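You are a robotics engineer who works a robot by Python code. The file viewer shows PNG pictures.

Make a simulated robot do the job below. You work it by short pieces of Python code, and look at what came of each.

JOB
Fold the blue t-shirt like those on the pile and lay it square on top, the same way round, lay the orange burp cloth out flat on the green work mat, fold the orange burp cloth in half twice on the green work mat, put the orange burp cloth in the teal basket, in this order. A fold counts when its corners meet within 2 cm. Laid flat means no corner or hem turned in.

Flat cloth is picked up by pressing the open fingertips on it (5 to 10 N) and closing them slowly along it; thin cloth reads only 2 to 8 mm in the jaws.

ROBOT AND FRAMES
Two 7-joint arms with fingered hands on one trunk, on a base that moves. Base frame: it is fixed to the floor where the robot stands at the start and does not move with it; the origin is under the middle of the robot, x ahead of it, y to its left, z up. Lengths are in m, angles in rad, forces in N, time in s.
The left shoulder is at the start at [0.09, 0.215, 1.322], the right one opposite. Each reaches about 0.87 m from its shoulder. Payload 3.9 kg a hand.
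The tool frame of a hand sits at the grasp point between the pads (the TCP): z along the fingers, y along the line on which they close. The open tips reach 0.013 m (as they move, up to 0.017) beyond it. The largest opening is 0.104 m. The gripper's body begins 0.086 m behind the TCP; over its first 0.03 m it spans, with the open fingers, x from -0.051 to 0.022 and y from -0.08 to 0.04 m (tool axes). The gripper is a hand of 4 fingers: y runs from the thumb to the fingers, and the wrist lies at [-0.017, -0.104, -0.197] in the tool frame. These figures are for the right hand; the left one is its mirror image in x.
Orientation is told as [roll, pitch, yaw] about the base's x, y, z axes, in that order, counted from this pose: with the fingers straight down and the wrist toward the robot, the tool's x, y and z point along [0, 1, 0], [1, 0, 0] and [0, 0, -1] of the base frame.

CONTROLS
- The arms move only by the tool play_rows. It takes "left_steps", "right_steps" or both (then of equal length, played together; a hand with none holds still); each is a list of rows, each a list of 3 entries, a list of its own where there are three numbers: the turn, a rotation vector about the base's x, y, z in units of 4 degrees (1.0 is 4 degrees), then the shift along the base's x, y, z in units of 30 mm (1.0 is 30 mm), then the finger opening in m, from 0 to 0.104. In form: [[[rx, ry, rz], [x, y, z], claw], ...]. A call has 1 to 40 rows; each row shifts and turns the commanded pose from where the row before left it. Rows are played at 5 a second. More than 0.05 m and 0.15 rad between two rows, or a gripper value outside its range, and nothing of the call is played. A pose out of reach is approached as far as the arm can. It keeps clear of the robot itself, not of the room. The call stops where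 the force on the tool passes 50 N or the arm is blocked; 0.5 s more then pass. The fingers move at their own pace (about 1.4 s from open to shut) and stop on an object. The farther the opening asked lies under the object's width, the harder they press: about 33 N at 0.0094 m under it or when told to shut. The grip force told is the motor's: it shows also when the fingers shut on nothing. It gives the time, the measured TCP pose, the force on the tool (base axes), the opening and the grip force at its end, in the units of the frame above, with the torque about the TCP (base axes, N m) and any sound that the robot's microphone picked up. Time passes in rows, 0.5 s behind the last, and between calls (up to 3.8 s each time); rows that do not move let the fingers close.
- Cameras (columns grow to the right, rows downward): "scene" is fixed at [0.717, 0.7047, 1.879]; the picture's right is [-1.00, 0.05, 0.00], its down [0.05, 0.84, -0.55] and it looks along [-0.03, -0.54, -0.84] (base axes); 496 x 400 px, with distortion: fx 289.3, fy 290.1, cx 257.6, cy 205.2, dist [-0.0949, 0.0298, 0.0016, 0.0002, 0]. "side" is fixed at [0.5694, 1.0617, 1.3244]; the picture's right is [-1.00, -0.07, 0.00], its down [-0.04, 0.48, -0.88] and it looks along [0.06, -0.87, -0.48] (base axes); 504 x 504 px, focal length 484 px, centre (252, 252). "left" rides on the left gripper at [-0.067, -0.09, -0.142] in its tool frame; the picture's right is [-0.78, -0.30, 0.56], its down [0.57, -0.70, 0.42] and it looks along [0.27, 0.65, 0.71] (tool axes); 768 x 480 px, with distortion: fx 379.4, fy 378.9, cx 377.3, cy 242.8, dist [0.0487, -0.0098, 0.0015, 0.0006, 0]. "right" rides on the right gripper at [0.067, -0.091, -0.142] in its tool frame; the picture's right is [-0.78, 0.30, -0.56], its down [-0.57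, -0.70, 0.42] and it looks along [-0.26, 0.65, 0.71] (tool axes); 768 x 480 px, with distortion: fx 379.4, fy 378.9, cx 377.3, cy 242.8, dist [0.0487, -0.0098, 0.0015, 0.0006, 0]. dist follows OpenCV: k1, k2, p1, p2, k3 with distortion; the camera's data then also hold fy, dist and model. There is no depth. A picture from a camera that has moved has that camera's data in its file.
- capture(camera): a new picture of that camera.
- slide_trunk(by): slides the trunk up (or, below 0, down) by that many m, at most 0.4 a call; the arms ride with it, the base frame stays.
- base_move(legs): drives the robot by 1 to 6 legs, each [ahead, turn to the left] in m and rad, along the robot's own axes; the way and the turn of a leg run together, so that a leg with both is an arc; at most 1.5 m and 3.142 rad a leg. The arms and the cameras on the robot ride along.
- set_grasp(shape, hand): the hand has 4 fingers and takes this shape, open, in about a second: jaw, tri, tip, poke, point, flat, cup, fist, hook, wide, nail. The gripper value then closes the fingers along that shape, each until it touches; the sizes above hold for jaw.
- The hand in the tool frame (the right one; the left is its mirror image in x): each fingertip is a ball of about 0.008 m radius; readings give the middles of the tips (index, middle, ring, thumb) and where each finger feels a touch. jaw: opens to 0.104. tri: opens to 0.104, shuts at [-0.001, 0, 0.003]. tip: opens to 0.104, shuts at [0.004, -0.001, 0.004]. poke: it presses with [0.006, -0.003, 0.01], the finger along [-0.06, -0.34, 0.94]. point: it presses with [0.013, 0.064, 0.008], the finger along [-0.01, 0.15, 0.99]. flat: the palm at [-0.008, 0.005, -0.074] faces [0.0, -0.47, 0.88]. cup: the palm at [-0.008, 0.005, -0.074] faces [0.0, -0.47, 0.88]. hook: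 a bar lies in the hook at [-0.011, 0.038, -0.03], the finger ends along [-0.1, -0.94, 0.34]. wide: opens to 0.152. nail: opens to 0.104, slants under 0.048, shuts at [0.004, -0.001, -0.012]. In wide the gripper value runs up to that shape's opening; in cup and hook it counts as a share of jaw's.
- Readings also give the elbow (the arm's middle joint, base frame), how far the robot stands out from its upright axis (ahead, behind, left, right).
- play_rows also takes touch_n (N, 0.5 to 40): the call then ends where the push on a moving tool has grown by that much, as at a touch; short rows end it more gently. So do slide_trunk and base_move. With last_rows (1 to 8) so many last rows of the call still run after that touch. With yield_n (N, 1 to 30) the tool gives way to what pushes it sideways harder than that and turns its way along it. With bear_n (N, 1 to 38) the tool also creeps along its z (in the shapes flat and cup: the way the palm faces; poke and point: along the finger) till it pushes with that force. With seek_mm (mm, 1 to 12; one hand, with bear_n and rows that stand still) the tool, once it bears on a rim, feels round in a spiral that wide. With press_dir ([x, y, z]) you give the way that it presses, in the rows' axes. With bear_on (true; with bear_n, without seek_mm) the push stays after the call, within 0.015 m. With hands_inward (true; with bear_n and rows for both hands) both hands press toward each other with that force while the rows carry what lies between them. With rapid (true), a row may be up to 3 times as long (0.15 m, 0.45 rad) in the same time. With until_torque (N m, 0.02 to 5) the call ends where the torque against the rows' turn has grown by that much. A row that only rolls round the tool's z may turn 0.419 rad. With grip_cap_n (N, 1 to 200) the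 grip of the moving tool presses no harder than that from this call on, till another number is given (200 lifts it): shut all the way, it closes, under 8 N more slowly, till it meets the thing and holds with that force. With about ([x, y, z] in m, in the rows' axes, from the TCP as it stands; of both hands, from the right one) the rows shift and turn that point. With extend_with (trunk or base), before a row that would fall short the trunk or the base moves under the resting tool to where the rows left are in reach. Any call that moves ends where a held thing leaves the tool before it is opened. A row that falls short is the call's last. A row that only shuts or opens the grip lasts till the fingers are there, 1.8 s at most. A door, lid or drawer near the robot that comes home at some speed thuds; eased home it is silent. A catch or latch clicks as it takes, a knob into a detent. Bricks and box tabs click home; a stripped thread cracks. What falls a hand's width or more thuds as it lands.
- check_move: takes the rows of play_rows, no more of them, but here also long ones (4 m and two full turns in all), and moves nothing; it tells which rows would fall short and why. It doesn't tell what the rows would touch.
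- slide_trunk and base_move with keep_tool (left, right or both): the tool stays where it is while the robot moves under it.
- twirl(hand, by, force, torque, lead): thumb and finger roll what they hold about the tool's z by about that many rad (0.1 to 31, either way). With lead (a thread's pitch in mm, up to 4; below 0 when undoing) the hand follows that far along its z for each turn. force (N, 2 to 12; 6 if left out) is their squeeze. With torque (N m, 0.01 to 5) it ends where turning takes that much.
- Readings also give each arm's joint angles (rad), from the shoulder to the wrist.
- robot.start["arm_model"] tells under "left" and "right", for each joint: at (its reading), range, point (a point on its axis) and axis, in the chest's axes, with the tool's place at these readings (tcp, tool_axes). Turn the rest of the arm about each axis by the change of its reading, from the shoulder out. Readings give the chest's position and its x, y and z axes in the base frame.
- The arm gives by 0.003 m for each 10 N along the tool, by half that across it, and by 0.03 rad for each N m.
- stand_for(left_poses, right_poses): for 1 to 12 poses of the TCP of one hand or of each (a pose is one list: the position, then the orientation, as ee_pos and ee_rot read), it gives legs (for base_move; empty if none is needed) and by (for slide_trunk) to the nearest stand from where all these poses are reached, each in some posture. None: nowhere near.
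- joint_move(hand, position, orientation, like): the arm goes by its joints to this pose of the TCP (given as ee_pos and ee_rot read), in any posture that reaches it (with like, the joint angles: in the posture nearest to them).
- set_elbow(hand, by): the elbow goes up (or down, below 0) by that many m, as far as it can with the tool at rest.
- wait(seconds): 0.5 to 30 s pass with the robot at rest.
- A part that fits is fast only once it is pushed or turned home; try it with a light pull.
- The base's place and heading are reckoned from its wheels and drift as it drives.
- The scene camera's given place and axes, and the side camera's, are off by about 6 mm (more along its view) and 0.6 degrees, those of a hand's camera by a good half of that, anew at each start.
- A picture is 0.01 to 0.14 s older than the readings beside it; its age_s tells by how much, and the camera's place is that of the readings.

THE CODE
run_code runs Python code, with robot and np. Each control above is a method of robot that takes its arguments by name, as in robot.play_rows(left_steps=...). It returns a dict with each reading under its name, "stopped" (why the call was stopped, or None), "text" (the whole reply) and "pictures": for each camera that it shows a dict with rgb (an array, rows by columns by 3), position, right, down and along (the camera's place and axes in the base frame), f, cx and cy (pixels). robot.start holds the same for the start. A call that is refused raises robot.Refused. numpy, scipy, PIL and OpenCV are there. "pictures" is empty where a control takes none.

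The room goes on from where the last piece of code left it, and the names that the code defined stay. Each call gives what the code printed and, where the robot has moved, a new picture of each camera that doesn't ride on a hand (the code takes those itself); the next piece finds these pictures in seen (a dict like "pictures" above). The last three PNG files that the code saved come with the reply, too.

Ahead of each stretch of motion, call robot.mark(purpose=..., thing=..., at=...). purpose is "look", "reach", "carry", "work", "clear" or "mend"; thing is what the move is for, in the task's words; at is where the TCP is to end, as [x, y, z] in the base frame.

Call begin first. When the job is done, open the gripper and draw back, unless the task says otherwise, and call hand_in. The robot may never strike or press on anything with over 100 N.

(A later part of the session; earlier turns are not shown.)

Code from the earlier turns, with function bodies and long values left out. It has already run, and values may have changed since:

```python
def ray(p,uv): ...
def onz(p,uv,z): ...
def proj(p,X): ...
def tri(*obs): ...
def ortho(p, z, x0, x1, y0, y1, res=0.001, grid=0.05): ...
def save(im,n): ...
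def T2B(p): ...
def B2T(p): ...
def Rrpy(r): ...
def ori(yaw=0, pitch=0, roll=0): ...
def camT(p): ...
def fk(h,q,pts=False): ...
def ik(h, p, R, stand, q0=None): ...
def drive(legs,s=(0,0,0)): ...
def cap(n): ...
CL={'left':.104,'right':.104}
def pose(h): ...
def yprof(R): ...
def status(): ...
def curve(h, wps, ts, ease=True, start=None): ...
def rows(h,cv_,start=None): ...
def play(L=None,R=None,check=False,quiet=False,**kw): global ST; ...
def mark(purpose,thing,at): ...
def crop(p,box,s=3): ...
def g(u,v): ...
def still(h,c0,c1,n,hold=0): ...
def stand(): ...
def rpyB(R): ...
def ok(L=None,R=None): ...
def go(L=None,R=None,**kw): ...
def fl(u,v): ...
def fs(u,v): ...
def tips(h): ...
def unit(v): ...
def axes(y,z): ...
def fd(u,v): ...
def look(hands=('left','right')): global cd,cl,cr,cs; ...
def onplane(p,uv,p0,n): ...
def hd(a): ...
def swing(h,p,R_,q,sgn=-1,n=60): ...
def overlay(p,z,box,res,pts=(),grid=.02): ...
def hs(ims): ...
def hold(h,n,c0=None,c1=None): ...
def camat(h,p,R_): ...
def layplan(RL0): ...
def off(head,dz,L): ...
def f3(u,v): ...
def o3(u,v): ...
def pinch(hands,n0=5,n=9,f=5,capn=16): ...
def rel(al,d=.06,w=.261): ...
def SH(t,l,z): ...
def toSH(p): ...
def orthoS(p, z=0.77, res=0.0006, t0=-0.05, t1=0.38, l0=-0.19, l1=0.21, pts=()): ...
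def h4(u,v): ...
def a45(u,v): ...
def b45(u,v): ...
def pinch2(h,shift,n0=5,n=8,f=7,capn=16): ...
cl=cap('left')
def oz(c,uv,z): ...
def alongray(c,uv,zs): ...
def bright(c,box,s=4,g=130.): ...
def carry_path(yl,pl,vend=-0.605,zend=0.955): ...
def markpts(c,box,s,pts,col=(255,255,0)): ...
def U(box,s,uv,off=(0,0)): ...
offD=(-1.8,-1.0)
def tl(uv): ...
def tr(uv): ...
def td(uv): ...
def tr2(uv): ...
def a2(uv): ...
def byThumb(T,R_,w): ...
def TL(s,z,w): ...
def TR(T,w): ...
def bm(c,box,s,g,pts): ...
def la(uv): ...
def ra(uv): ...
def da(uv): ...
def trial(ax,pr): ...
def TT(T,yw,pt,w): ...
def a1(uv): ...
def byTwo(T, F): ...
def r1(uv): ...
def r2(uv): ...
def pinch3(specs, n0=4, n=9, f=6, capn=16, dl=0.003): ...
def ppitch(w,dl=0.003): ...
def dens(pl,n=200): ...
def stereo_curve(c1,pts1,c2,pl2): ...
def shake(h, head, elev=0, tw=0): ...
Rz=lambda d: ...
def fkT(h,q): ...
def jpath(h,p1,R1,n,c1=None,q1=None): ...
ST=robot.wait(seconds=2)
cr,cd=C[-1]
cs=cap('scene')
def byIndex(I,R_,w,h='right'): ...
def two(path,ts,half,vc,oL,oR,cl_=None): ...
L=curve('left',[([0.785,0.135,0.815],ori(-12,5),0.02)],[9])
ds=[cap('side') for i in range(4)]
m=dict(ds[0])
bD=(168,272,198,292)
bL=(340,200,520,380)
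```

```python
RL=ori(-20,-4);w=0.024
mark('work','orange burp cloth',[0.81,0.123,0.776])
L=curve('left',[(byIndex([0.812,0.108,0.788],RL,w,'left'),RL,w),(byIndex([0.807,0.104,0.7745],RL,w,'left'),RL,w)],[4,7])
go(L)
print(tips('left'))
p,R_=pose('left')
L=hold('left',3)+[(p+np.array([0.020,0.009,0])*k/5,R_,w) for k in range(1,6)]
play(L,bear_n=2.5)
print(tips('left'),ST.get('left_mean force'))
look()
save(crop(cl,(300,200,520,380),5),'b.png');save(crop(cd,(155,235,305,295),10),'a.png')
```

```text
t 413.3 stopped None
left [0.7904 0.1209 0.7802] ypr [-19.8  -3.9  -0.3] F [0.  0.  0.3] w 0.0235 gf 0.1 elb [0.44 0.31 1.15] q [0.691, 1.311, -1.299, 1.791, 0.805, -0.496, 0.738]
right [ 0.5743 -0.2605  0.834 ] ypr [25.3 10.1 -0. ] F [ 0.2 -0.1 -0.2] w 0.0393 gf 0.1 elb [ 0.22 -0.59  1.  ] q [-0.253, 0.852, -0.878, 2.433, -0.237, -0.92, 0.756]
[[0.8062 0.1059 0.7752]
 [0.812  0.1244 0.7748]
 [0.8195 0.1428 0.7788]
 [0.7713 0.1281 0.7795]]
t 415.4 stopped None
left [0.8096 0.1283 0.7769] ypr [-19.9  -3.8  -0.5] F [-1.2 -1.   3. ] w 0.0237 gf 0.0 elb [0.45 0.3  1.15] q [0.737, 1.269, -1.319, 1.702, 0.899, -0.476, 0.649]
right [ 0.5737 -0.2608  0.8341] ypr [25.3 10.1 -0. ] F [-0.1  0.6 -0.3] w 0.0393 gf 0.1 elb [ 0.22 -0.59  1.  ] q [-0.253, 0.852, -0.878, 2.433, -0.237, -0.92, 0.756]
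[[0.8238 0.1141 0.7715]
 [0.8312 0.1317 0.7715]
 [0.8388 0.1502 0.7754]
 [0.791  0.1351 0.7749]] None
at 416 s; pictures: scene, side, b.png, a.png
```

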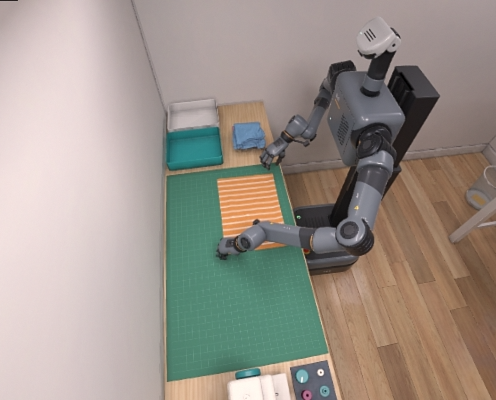

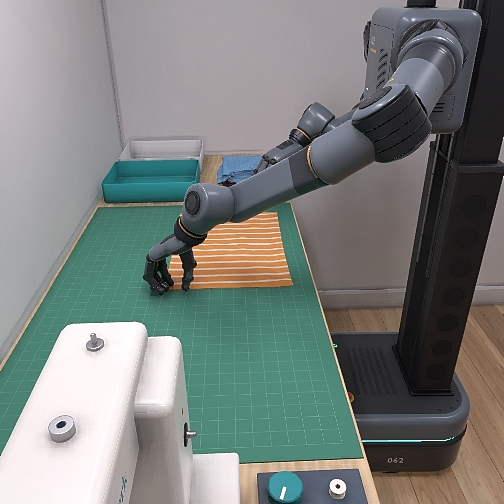

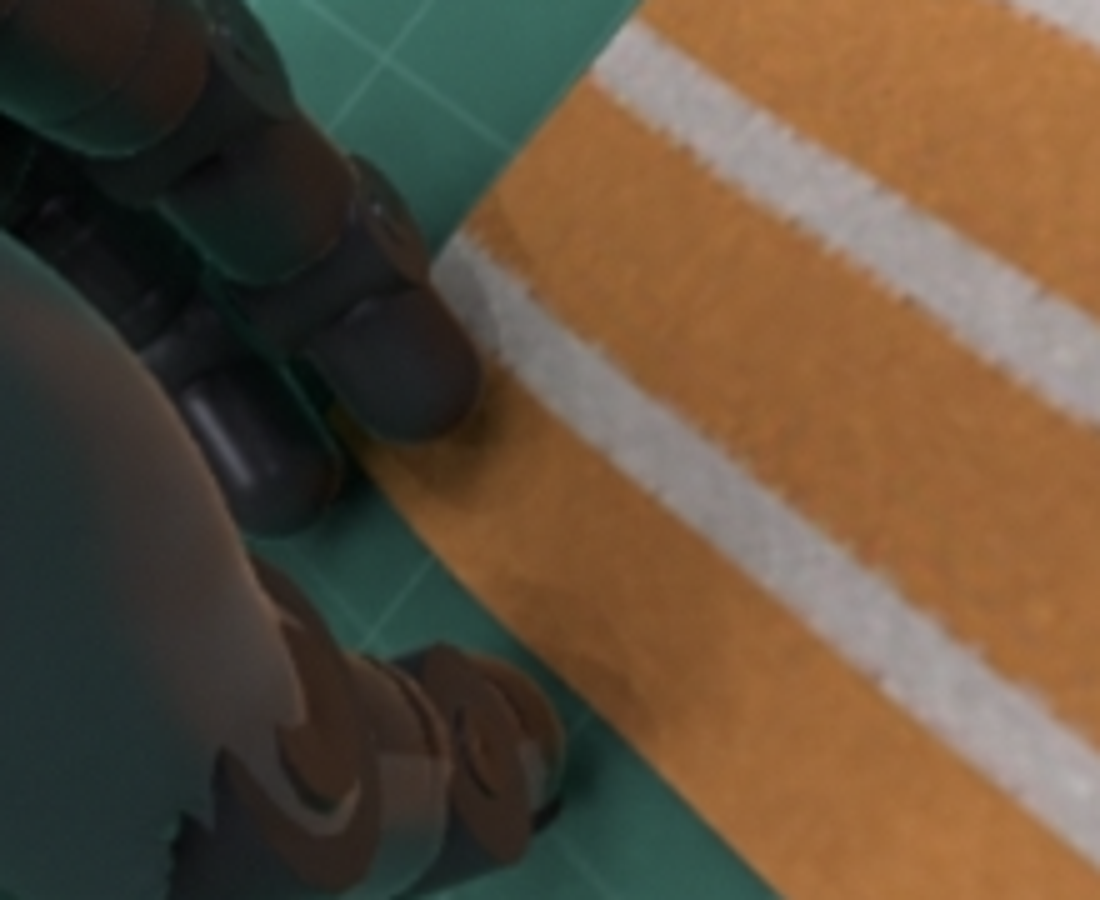

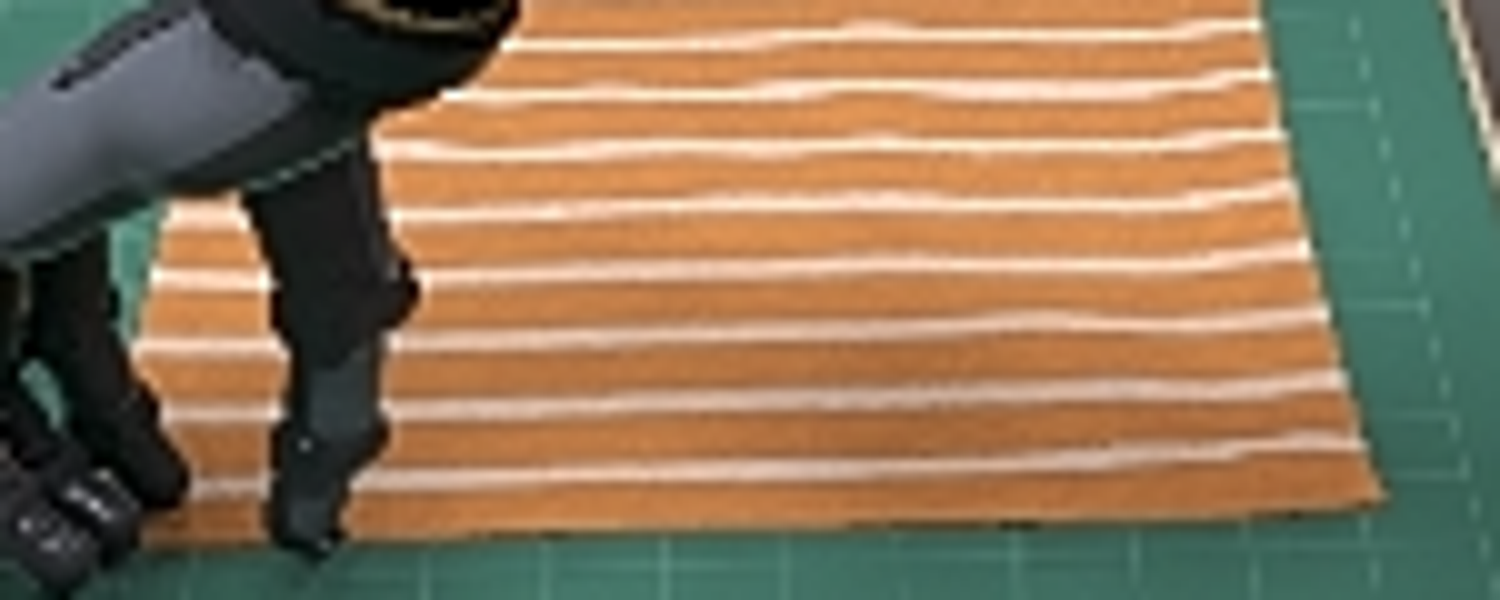

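```python
p,R_=pose('left')
mark('reach','orange burp cloth',[0.592,0.098,0.815])
L=curve('left',[(p+[-0.002,0,0.025],R_,0.026),([0.70,0.115,0.83],ori(-20,2),0.03),([0.592,0.098,0.818],ori(-20,3),0.034)],[3,7,13])
go(L)
ST=robot.wait(seconds=1)
look()
save(crop(cd,(155,200,305,295),10),'a.png');save(hs([overlay(cs,0.765,(0.52,0.88,-0.32,0.16),0.0006,grid=.05),overlay(cd,0.765,(0.52,0.88,-0.32,0.16),0.0006,grid=.05)]),'b.png')
save(hs([overlay(cl,0.765,(0.52,0.88,-0.32,0.16),0.0006,grid=.05),overlay(cr,0.765,(0.52,0.88,-0.32,0.16),0.0006,grid=.05)]),'c.png')
```

```text
t 418.6 stopped None
left [0.5934 0.0986 0.8162] ypr [-20.1   2.8   0.5] F [-0.2  0.3 -0.3] w 0.0332 gf 0.0 elb [0.31 0.34 1.23] q [-0.176, 1.747, -0.853, 2.316, -0.363, -0.417, 1.698]
right [ 0.5743 -0.2604  0.8342] ypr [25.3 10.1 -0. ] F [ 0.2  0.9 -0.2] w 0.0393 gf 0.1 elb [ 0.22 -0.59  1.  ] q [-0.251, 0.853, -0.878, 2.436, -0.236, -0.923, 0.756]
at 420 s; pictures: scene, side, a.png, b.png, c.png
```

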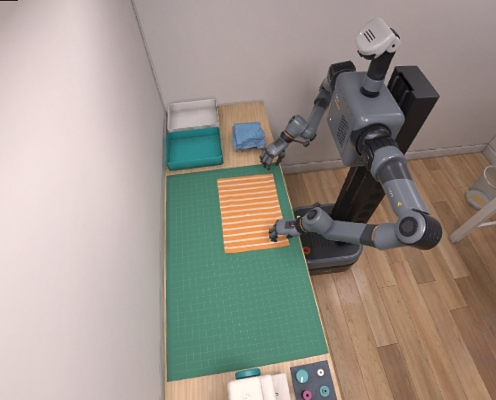

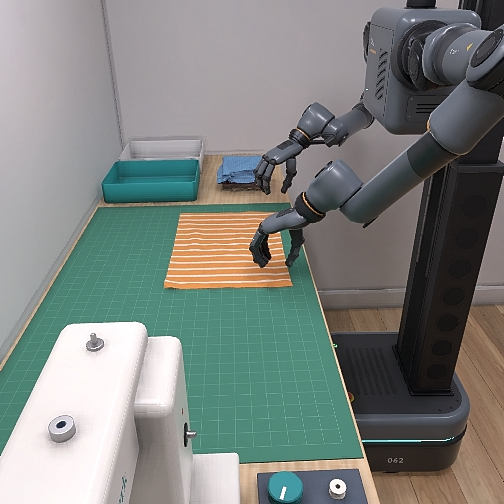

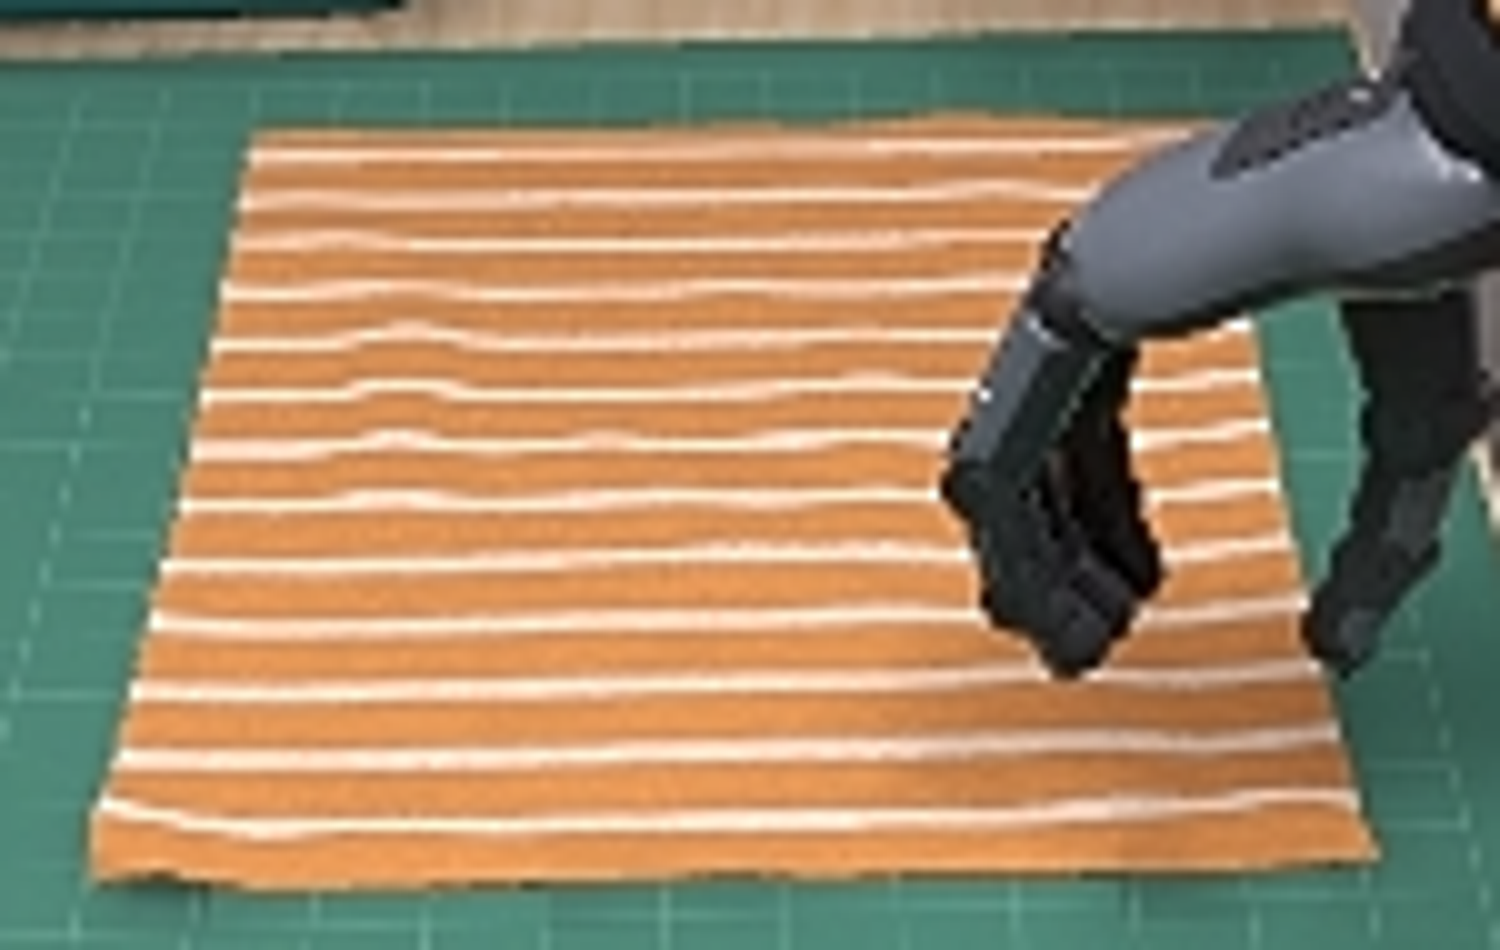

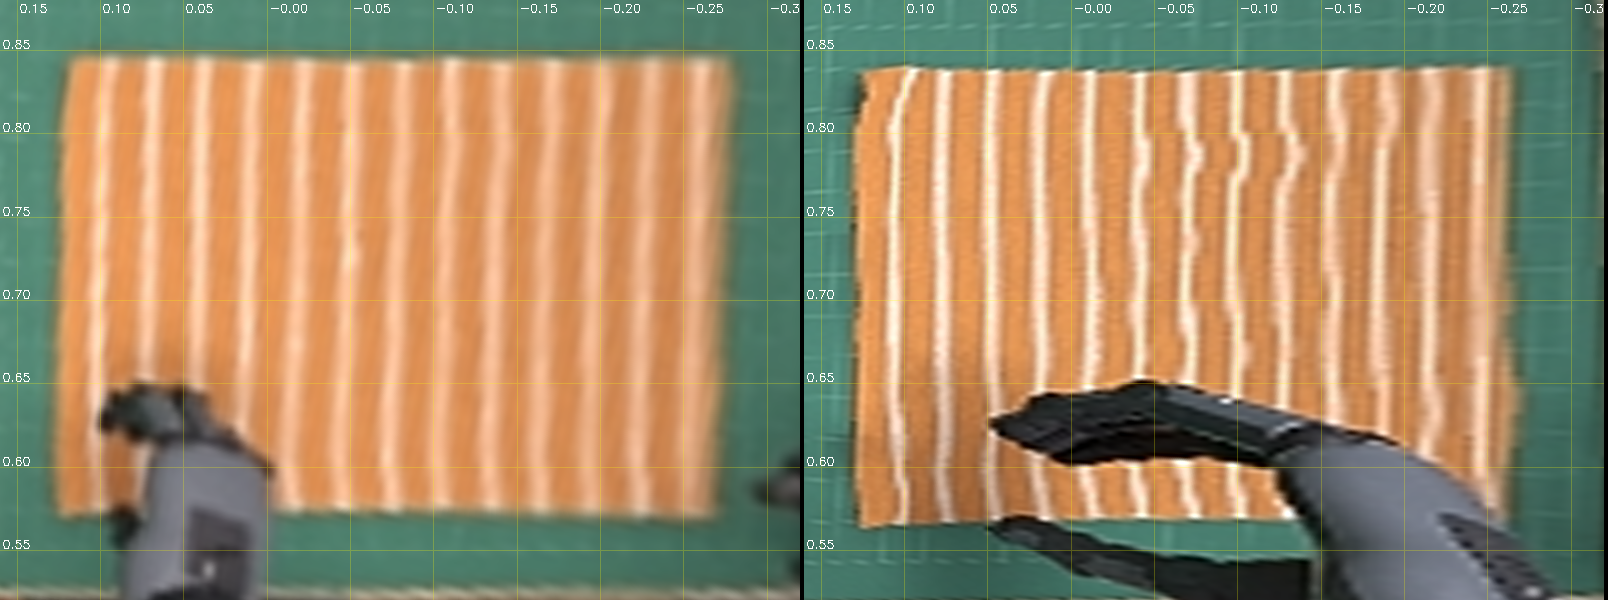

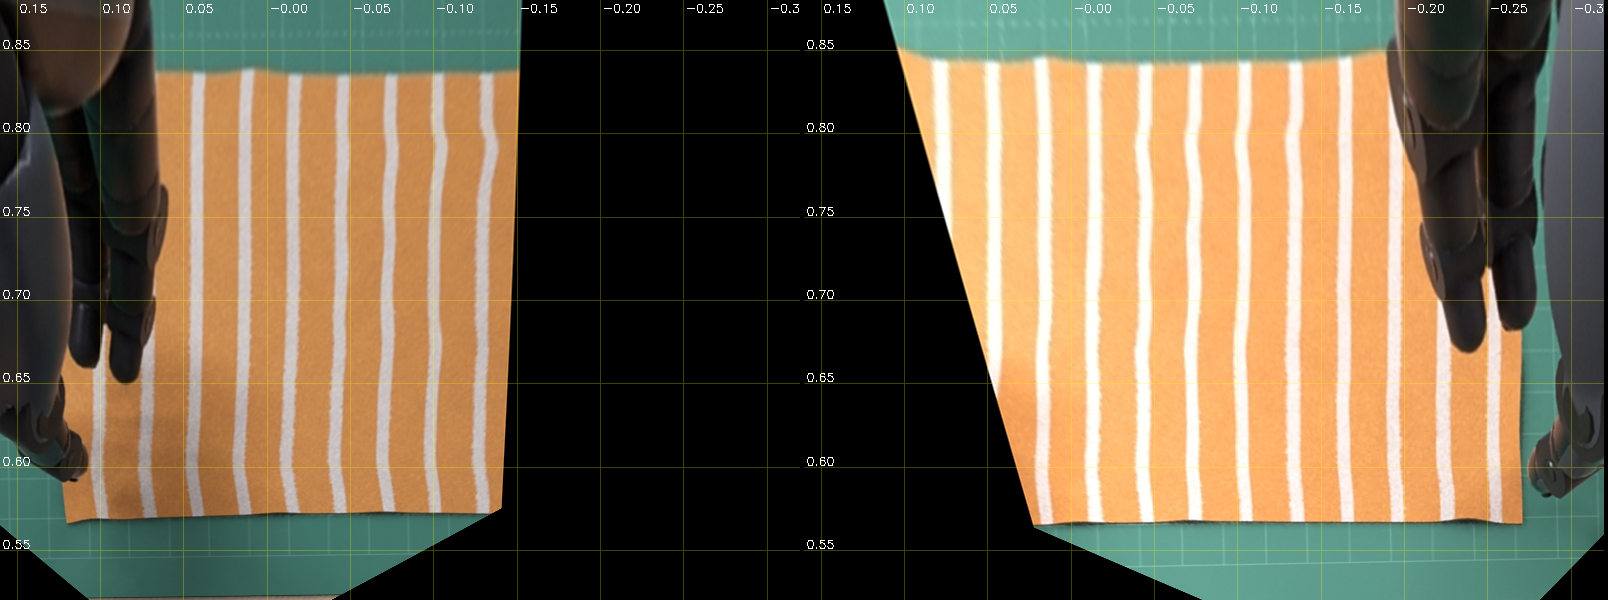

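```python
A_=np.array([0.567,0.120]);D_=np.array([0.566,-0.270]);B_=np.array([0.840,0.118]);C_=np.array([0.843,-0.274])
w=0.034;pt=ppitch(w,0.001)
wl=TT([A_[0]+0.004,A_[1]-0.013,0.777],-20,pt,w);wr=TT([D_[0]+0.004,D_[1]+0.013,0.777],20,pt,w)
print(wl[0],wr[0])
mark('reach','orange burp cloth',wr[0])
L=curve('left',[wl],[6]);R=curve('right',[wr],[6])
go(L,R)
print(tips('left'),tips('right'))
cl=cap('left');cr=cap('right')
save(hs([crop(cl,(300,200,520,440),3.5),crop(cr,(248,200,468,440),3.5)]),'a.png')
```

```text
[0.5944 0.0985 0.7802] [ 0.5934 -0.2485  0.7802]
t 421.2 stopped None
left [0.5937 0.0995 0.781 ] ypr [-20.    2.8  -0.1] F [-0.6 -1.1 -0.9] w 0.0332 gf 0.0 elb [0.3  0.35 1.19] q [-0.164, 1.602, -0.901, 2.213, -0.38, -0.408, 1.623]
right [ 0.5934 -0.2494  0.7813] ypr [20.   2.9  0.1] F [ 0.4 -0.3  0.3] w 0.0347 gf 0.2 elb [ 0.26 -0.56  0.97] q [-0.14, 0.688, -0.925, 2.238, -0.19, -1.045, 0.777]
[[0.6128 0.0827 0.7782]
 [0.6206 0.1014 0.7782]
 [0.6272 0.1212 0.782 ]
 [0.571  0.1093 0.7768]] [[ 0.6128 -0.2334  0.7783]
 [ 0.6207 -0.2516  0.7786]
 [ 0.6281 -0.271   0.7826]
 [ 0.5701 -0.258   0.7776]]
at 421 s; pictures: scene, side, a.png
```

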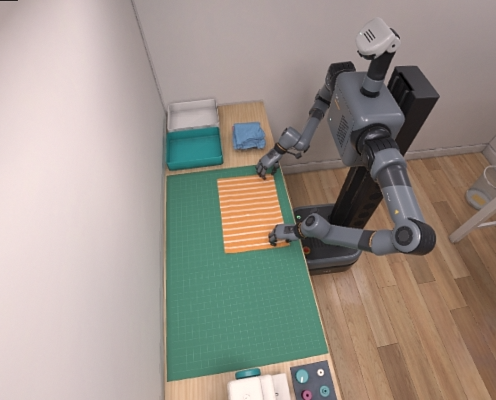

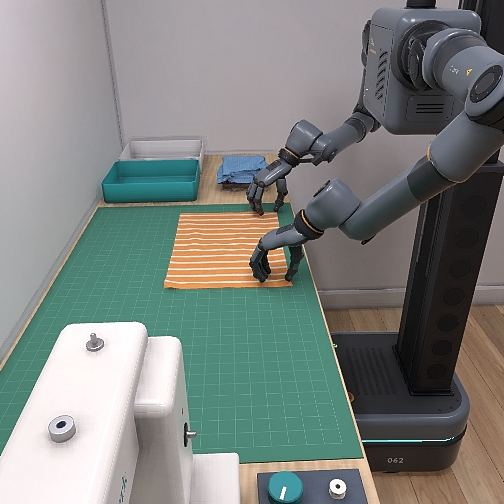

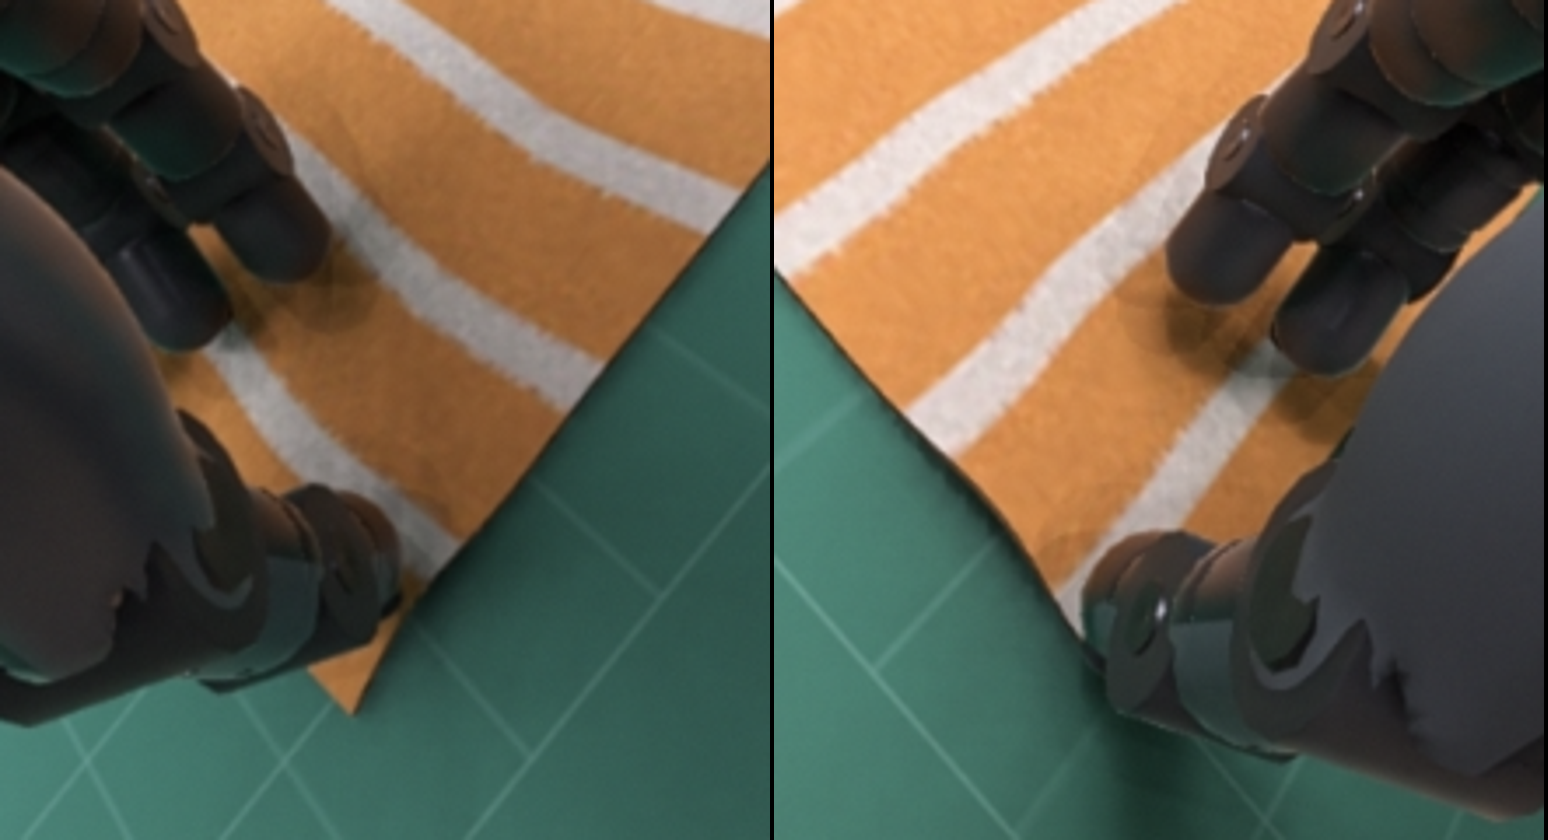

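```python
for a in [(355,712),(445,565),(590,385),(725,215)]: print('L',oz(cl,U((300,200,520,440),3.5,a),0.765))
for a in [(1070-774,615),(925-774,430),(790-774,285)]: print('R',oz(cr,U((248,200,468,440),3.5,a),0.765))
save(hs([markpts(cl,(300,200,520,440),3.5,list(tips('left'))+[np.r_[t[:2],0.765] for t in tips('left')]),markpts(cr,(248,200,468,440),3.5,list(tips('right'))+[np.r_[t[:2],0.765] for t in tips('right')])]),'a.png')
```

```text
L [0.5666 0.1197 0.765 ]
L [0.5699 0.0989 0.765 ]
L [0.5705 0.0696 0.765 ]
L [0.5714 0.042  0.765 ]
R [ 0.567  -0.2549  0.765 ]
R [ 0.568 -0.225  0.765]
R [ 0.5667 -0.2     0.765 ]
at 421 s; pictures: a.png
```

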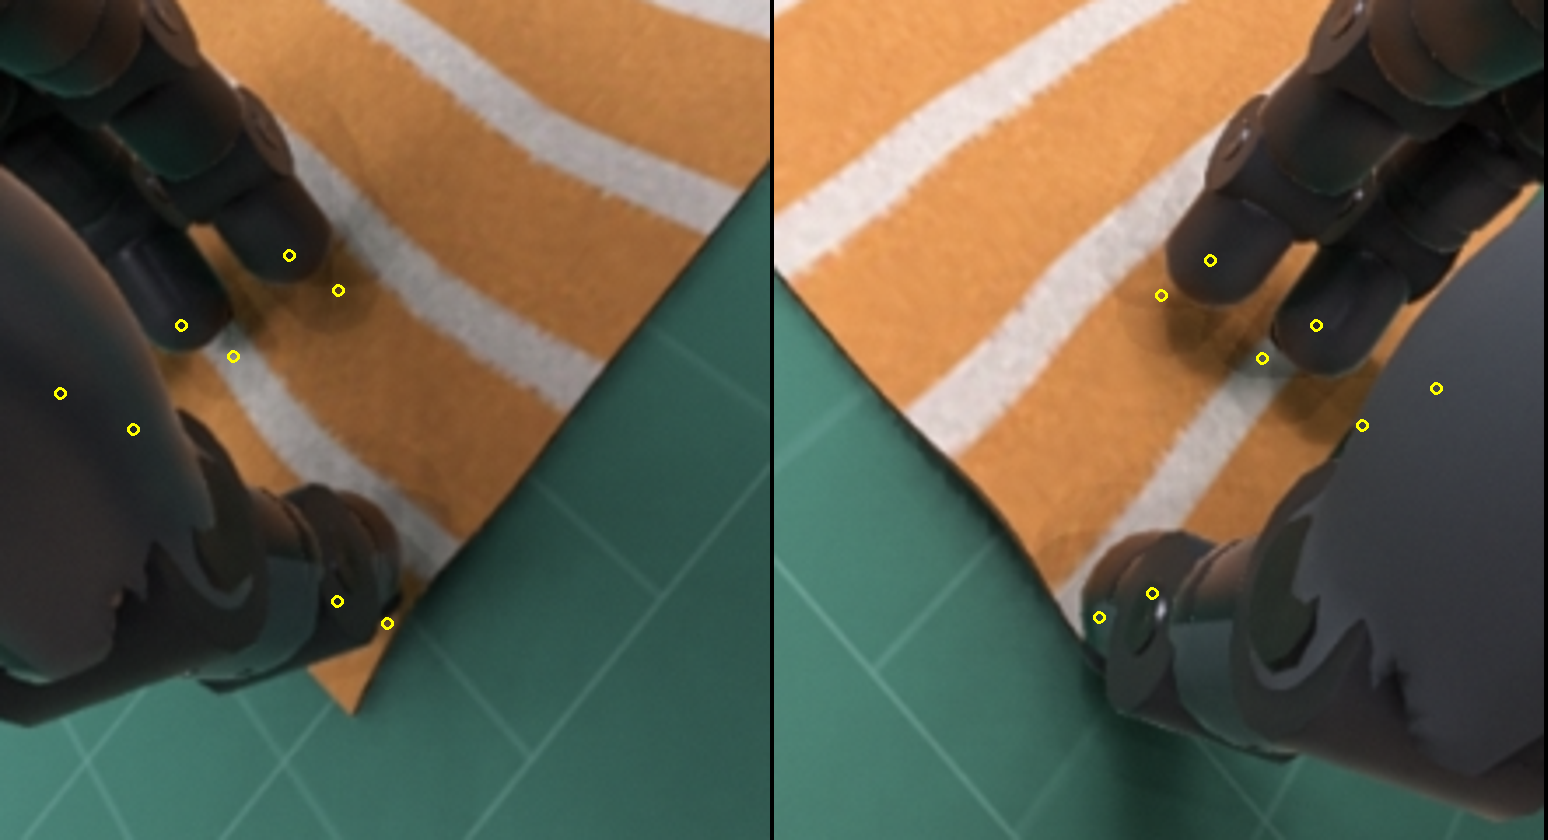

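```python
pinch3({'left':-20,'right':20},n0=5,n=9,f=7,capn=16,dl=0.001)
print(tips('left'),tips('right'))
look()
save(hs([crop(cl,(300,200,520,440),3.5),crop(cr,(248,200,468,440),3.5)]),'a.png');save(crop(cd,(225,190,315,300),9),'b.png')
```

```text
t 424.5 stopped stopped in row 15 (left hand): the held thing left the tool; the commanded pose is now the measured one
left [0.5963 0.097  0.7749] ypr [-20.2   7.5   0.2] F [-0.1 -1.1  6.9] w 0.002 gf 0.0 elb [0.28 0.34 1.17] q [-0.316, 1.515, -0.756, 2.147, -0.597, -0.363, 1.738]
right [ 0.5949 -0.2493  0.7771] ypr [20.1  6.9  0. ] F [-0.6 -0.3  0.4] w 0.0002 gf 0.0 elb [ 0.24 -0.56  0.97] q [-0.192, 0.686, -0.922, 2.213, -0.291, -0.944, 0.81]
left [[-0.008, 0.0144, 0.004], [0.0109, 0.0087, 0.0041], [0.03, 0.0048, 0.0005], [-0.0002, -0.0037, 0.0018]] None []
right [[0.0073, 0.0059, 0.004], [-0.011, 0.0038, 0.0052], [-0.0304, 0.0013, 0.001], [0.0, -0.0079, 0.0028]] None []
[[0.6075 0.0844 0.7728]
 [0.6087 0.1041 0.772 ]
 [0.6112 0.1235 0.7751]
 [0.593  0.098  0.7726]] [[ 0.5983 -0.2402  0.7738]
 [ 0.6028 -0.2581  0.7724]
 [ 0.6066 -0.2773  0.7763]
 [ 0.5878 -0.2518  0.7734]]
at 425 s; pictures: scene, side, a.png, b.png
```

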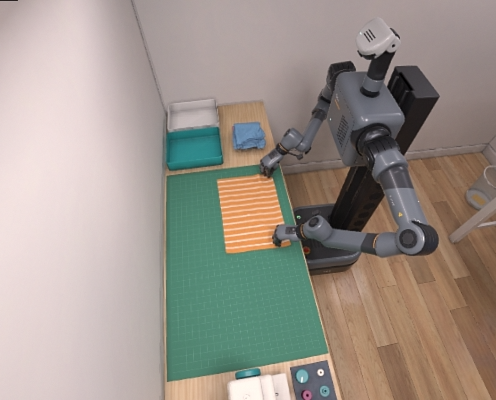

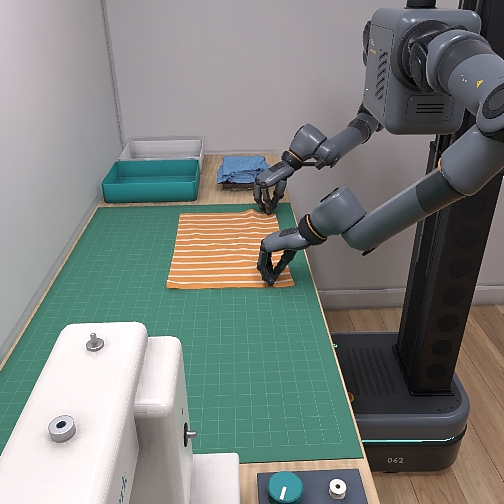

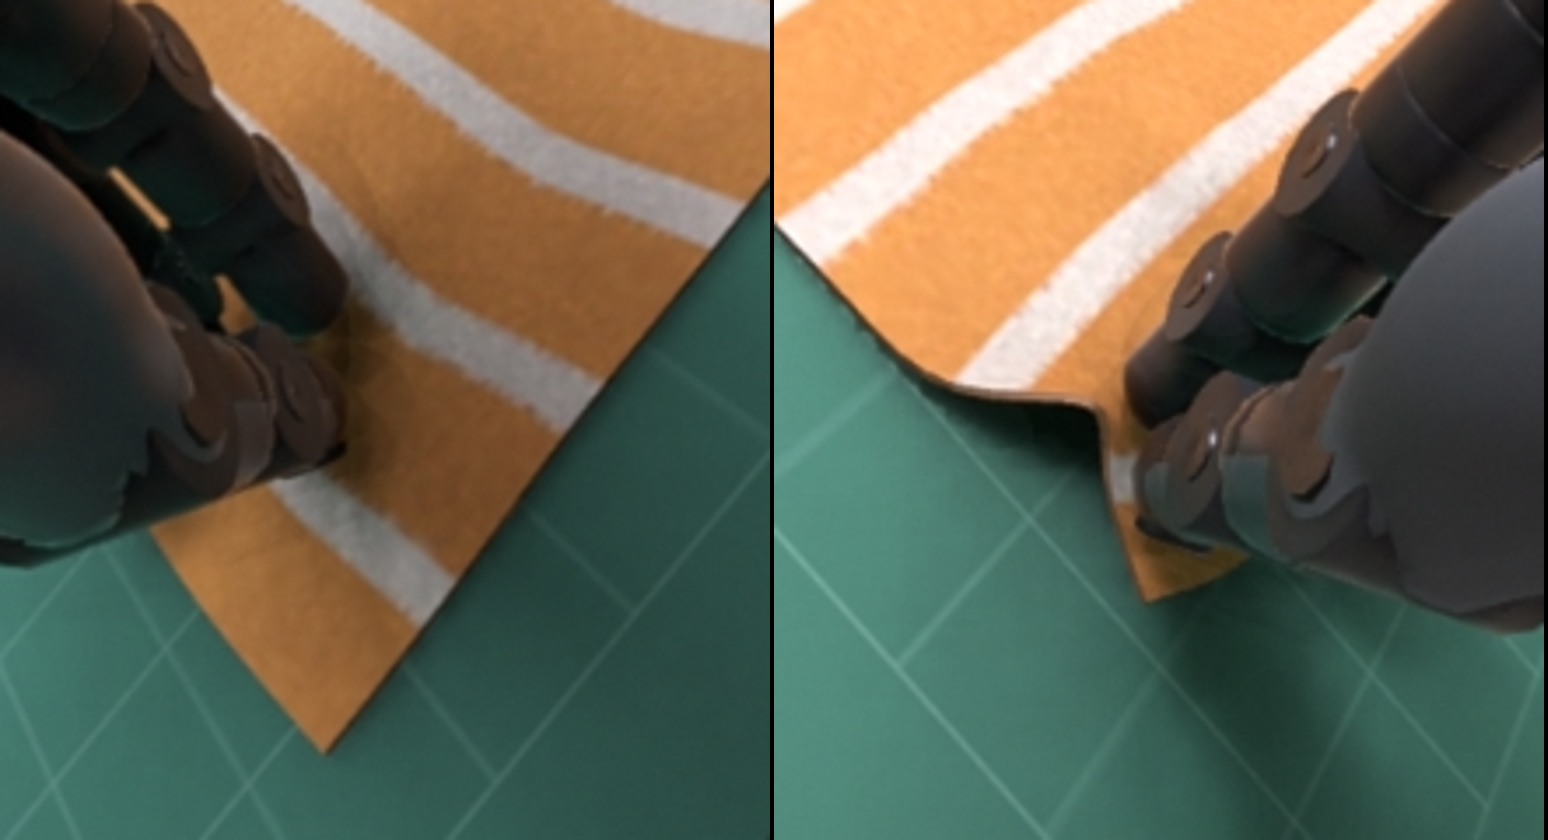

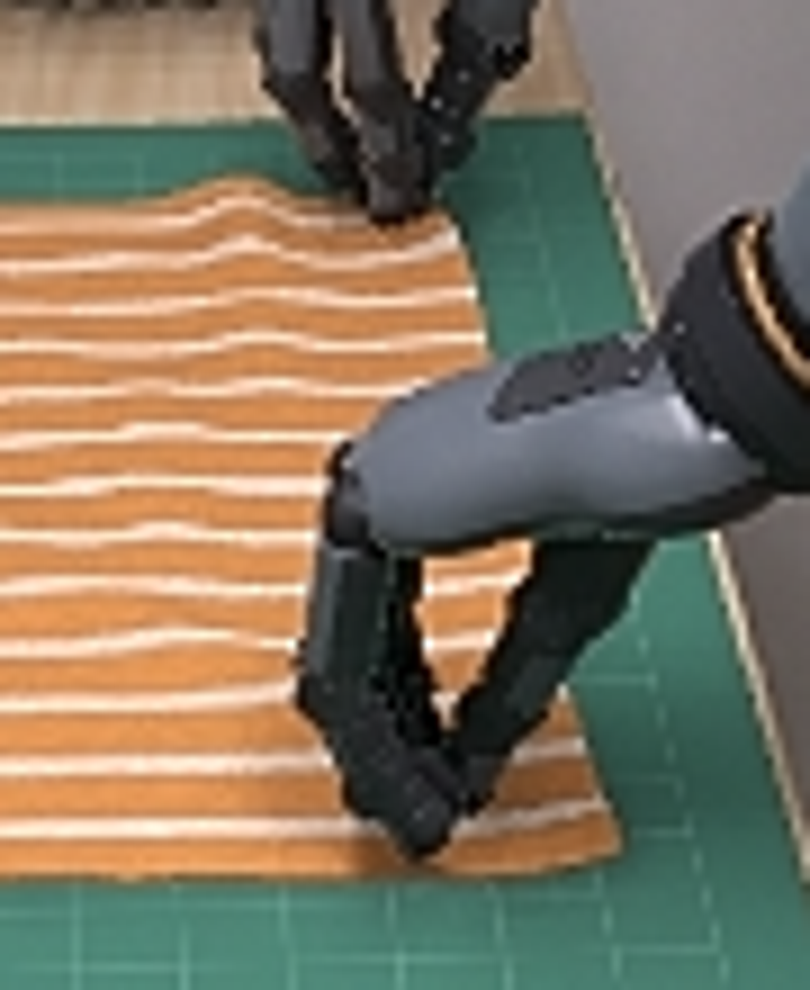

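```python
print(ST['text'])
save(bright(cr,(300,260,420,390),8,110),'a.png');save(bright(cd,(235,190,295,230),18,160),'b.png');save(overlay(cs,0.765,(0.52,0.88,-0.32,0.16),0.0006,grid=.05),'c.png')
```

```text
clock: 424.5
left_ee_pos: [0.5824, 0.1607, 0.7749]
left_ee_rot: [0.003, -0.131, -0.244]
left_force: [0.0, -1.1, 6.9]
left_torque: [0.0, 0.03, 0.01]
left_grip_width: 0.002
left_gripper_force: 0.0
left_shape: jaw
left_fingertips: [[-0.008, 0.0144, 0.004], [0.0109, 0.0087, 0.0041], [0.03, 0.0048, 0.0005], [-0.0002, -0.0037, 0.0018]]
left_joint angles: [-0.316, 1.515, -0.756, 2.147, -0.597, -0.363, 1.738]
left_elbow: [0.2437, 0.3687, 1.171]
right_ee_pos: [0.6183, -0.1837, 0.7771]
right_ee_rot: [0.0, -0.121, 0.458]
right_force: [-0.6, -0.4, 0.4]
right_torque: [0.0, 0.0, 0.0]
right_grip_width: 0.0002
right_gripper_force: 0.0
right_shape: jaw
right_fingertips: [[0.0073, 0.0059, 0.004], [-0.011, 0.0038, 0.0052], [-0.0304, 0.0013, 0.001], [0.0, -0.0079, 0.0028]]
right_joint angles: [-0.192, 0.686, -0.922, 2.213, -0.291, -0.944, 0.81]
right_elbow: [0.3, -0.5299, 0.9678]
left joints allow a turn about the tool's z of: [5.236, -2.443]
right joints allow a turn about the tool's z of: [1.396, -5.411]
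trunk travel left (down, up): [-0.659, 0.281]
robot x, y, heading: [0.2386, -0.145, 0.077]
stands out: [0.423, 0.241, 0.58, 0.465]
chest position: [0.2369, -0.1447, 1.207]
chest axes: [[0.997, 0.0779, 0.0003], [-0.0779, 0.997, 0.0009], [-0.0002, -0.0009, 1.0]]
stopped in row 15 (left hand): the held thing left the tool; the commanded pose is now the measured one
at 425 s; pictures: a.png, b.png, c.png
```

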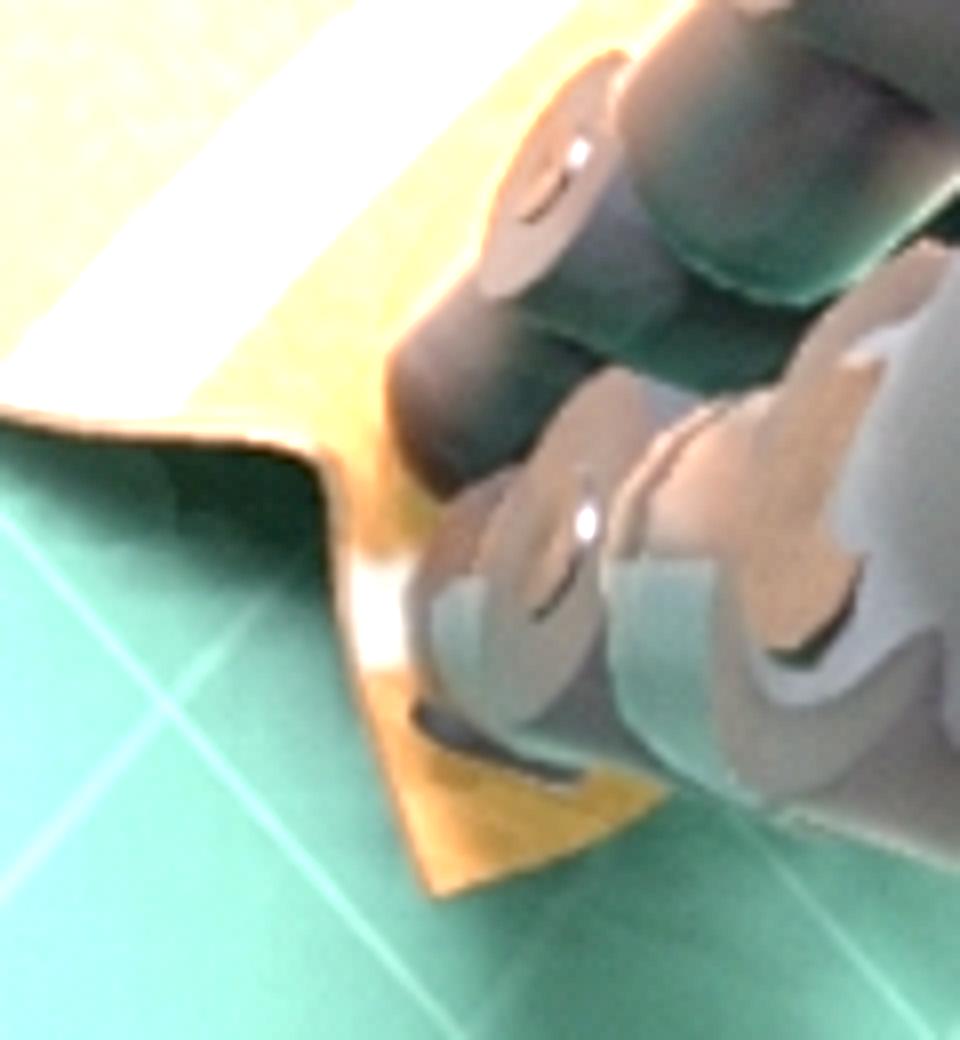

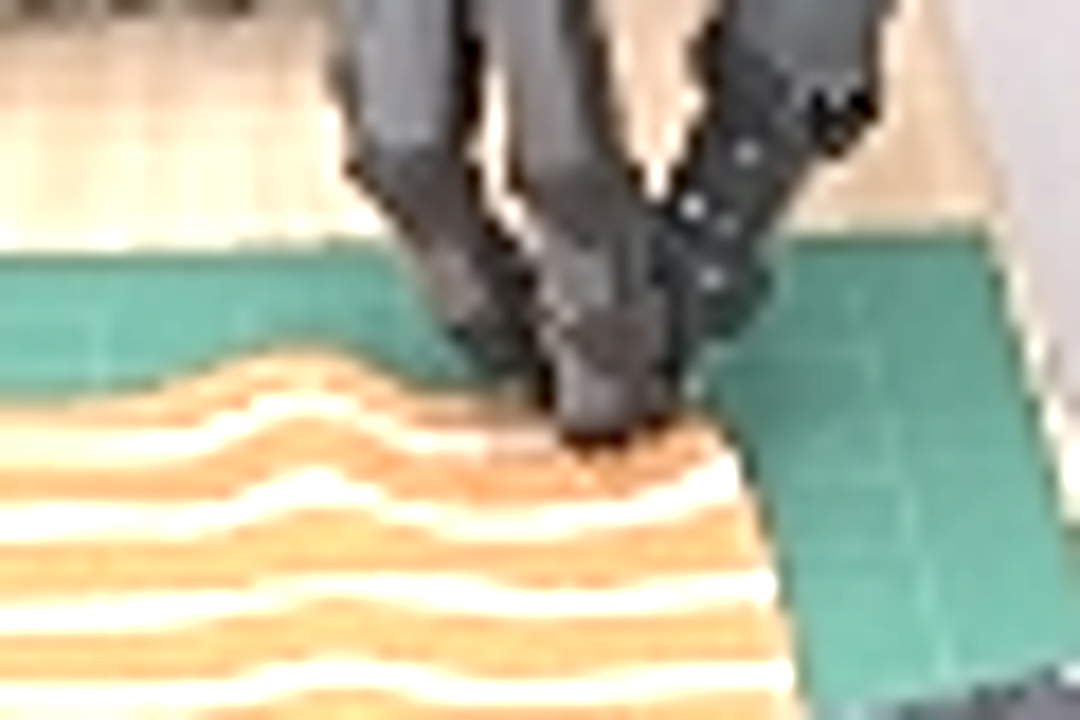

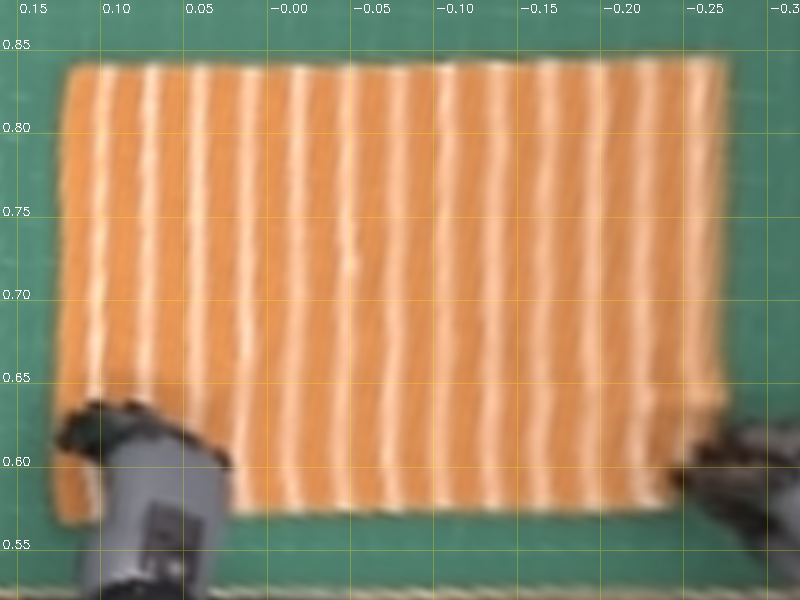

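```python
A_=oz(cl,U((300,200,520,440),3.5,(327,752)),0.765);print(A_)
CL['left']=0.002;CL['right']=0.0
w=0.042
wl=TT([A_[0]+0.007,A_[1]-0.014,0.774],-20,5.5,w)
p,R_=pose('left')
mark('mend','orange burp cloth',wl[0])
L=curve('left',[(p+[0,0,0.009],R_,0.006),(wl[0]+[0,0,0.005],wl[1],w),wl],[2,6,8])
go(L)
print(ST['left_fingertips'],ST['left_torque'],tips('left'))
play(hold('left',7),bear_n=9)
print(ST['left_fingertips'],ST['left_torque'],ST.get('left_mean force'),tips('left'))
print([l for l in ST['text'].split('\n') if 'touch' in l or 'feel' in l])
cl=cap('left');save(crop(cl,(300,200,520,440),3.5),'a.png')
```

```text
[0.5635 0.1201 0.765 ]
t 427.5 stopped None
left [0.5965 0.0974 0.7778] ypr [-20.    5.3  -0.5] F [ 0.1 -1.2  4.8] w 0.0413 gf 0.1 elb [0.3  0.34 1.18] q [-0.244, 1.557, -0.82, 2.178, -0.482, -0.382, 1.679]
right [ 0.5947 -0.2491  0.7767] ypr [20.1  7.  -0.1] F [0.5 0.  1. ] w 0.0002 gf 16.4 elb [ 0.24 -0.55  0.97] q [-0.194, 0.686, -0.922, 2.211, -0.293, -0.942, 0.812]
[[-0.0094, 0.0293, 0.0042], [0.0104, 0.0287, 0.0038], [0.032, 0.0282, 0.0003], [0.0005, -0.0289, 0.003]] [0.02, 0.14, -0.05] [[0.621  0.0784 0.7764]
 [0.6272 0.0972 0.7766]
 [0.6338 0.1178 0.7798]
 [0.5699 0.1076 0.7722]]
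t 429.4 stopped None
left [0.5967 0.0974 0.7781] ypr [-20.    5.2  -0.2] F [ 3.  -0.4  8.8] w 0.041 gf 0.0 elb [0.3  0.34 1.18] q [-0.236, 1.559, -0.827, 2.182, -0.473, -0.386, 1.67]
right [ 0.5947 -0.2493  0.7767] ypr [20.1  7.   0. ] F [ 0.1 -0.   0.6] w 0.0002 gf 16.5 elb [ 0.24 -0.55  0.97] q [-0.194, 0.686, -0.922, 2.211, -0.293, -0.944, 0.812]
[[-0.0094, 0.0293, 0.0042], [0.0104, 0.0287, 0.0038], [0.032, 0.0282, 0.0003], [0.0005, -0.0289, 0.003]] [0.07, 0.25, 0.0] [1.26, -0.18, 8.94] [[0.6212 0.0784 0.7766]
 [0.6274 0.0972 0.7769]
 [0.634  0.1178 0.7802]
 [0.57   0.1076 0.7725]]
[]
at 429 s; pictures: scene, side, a.png
```

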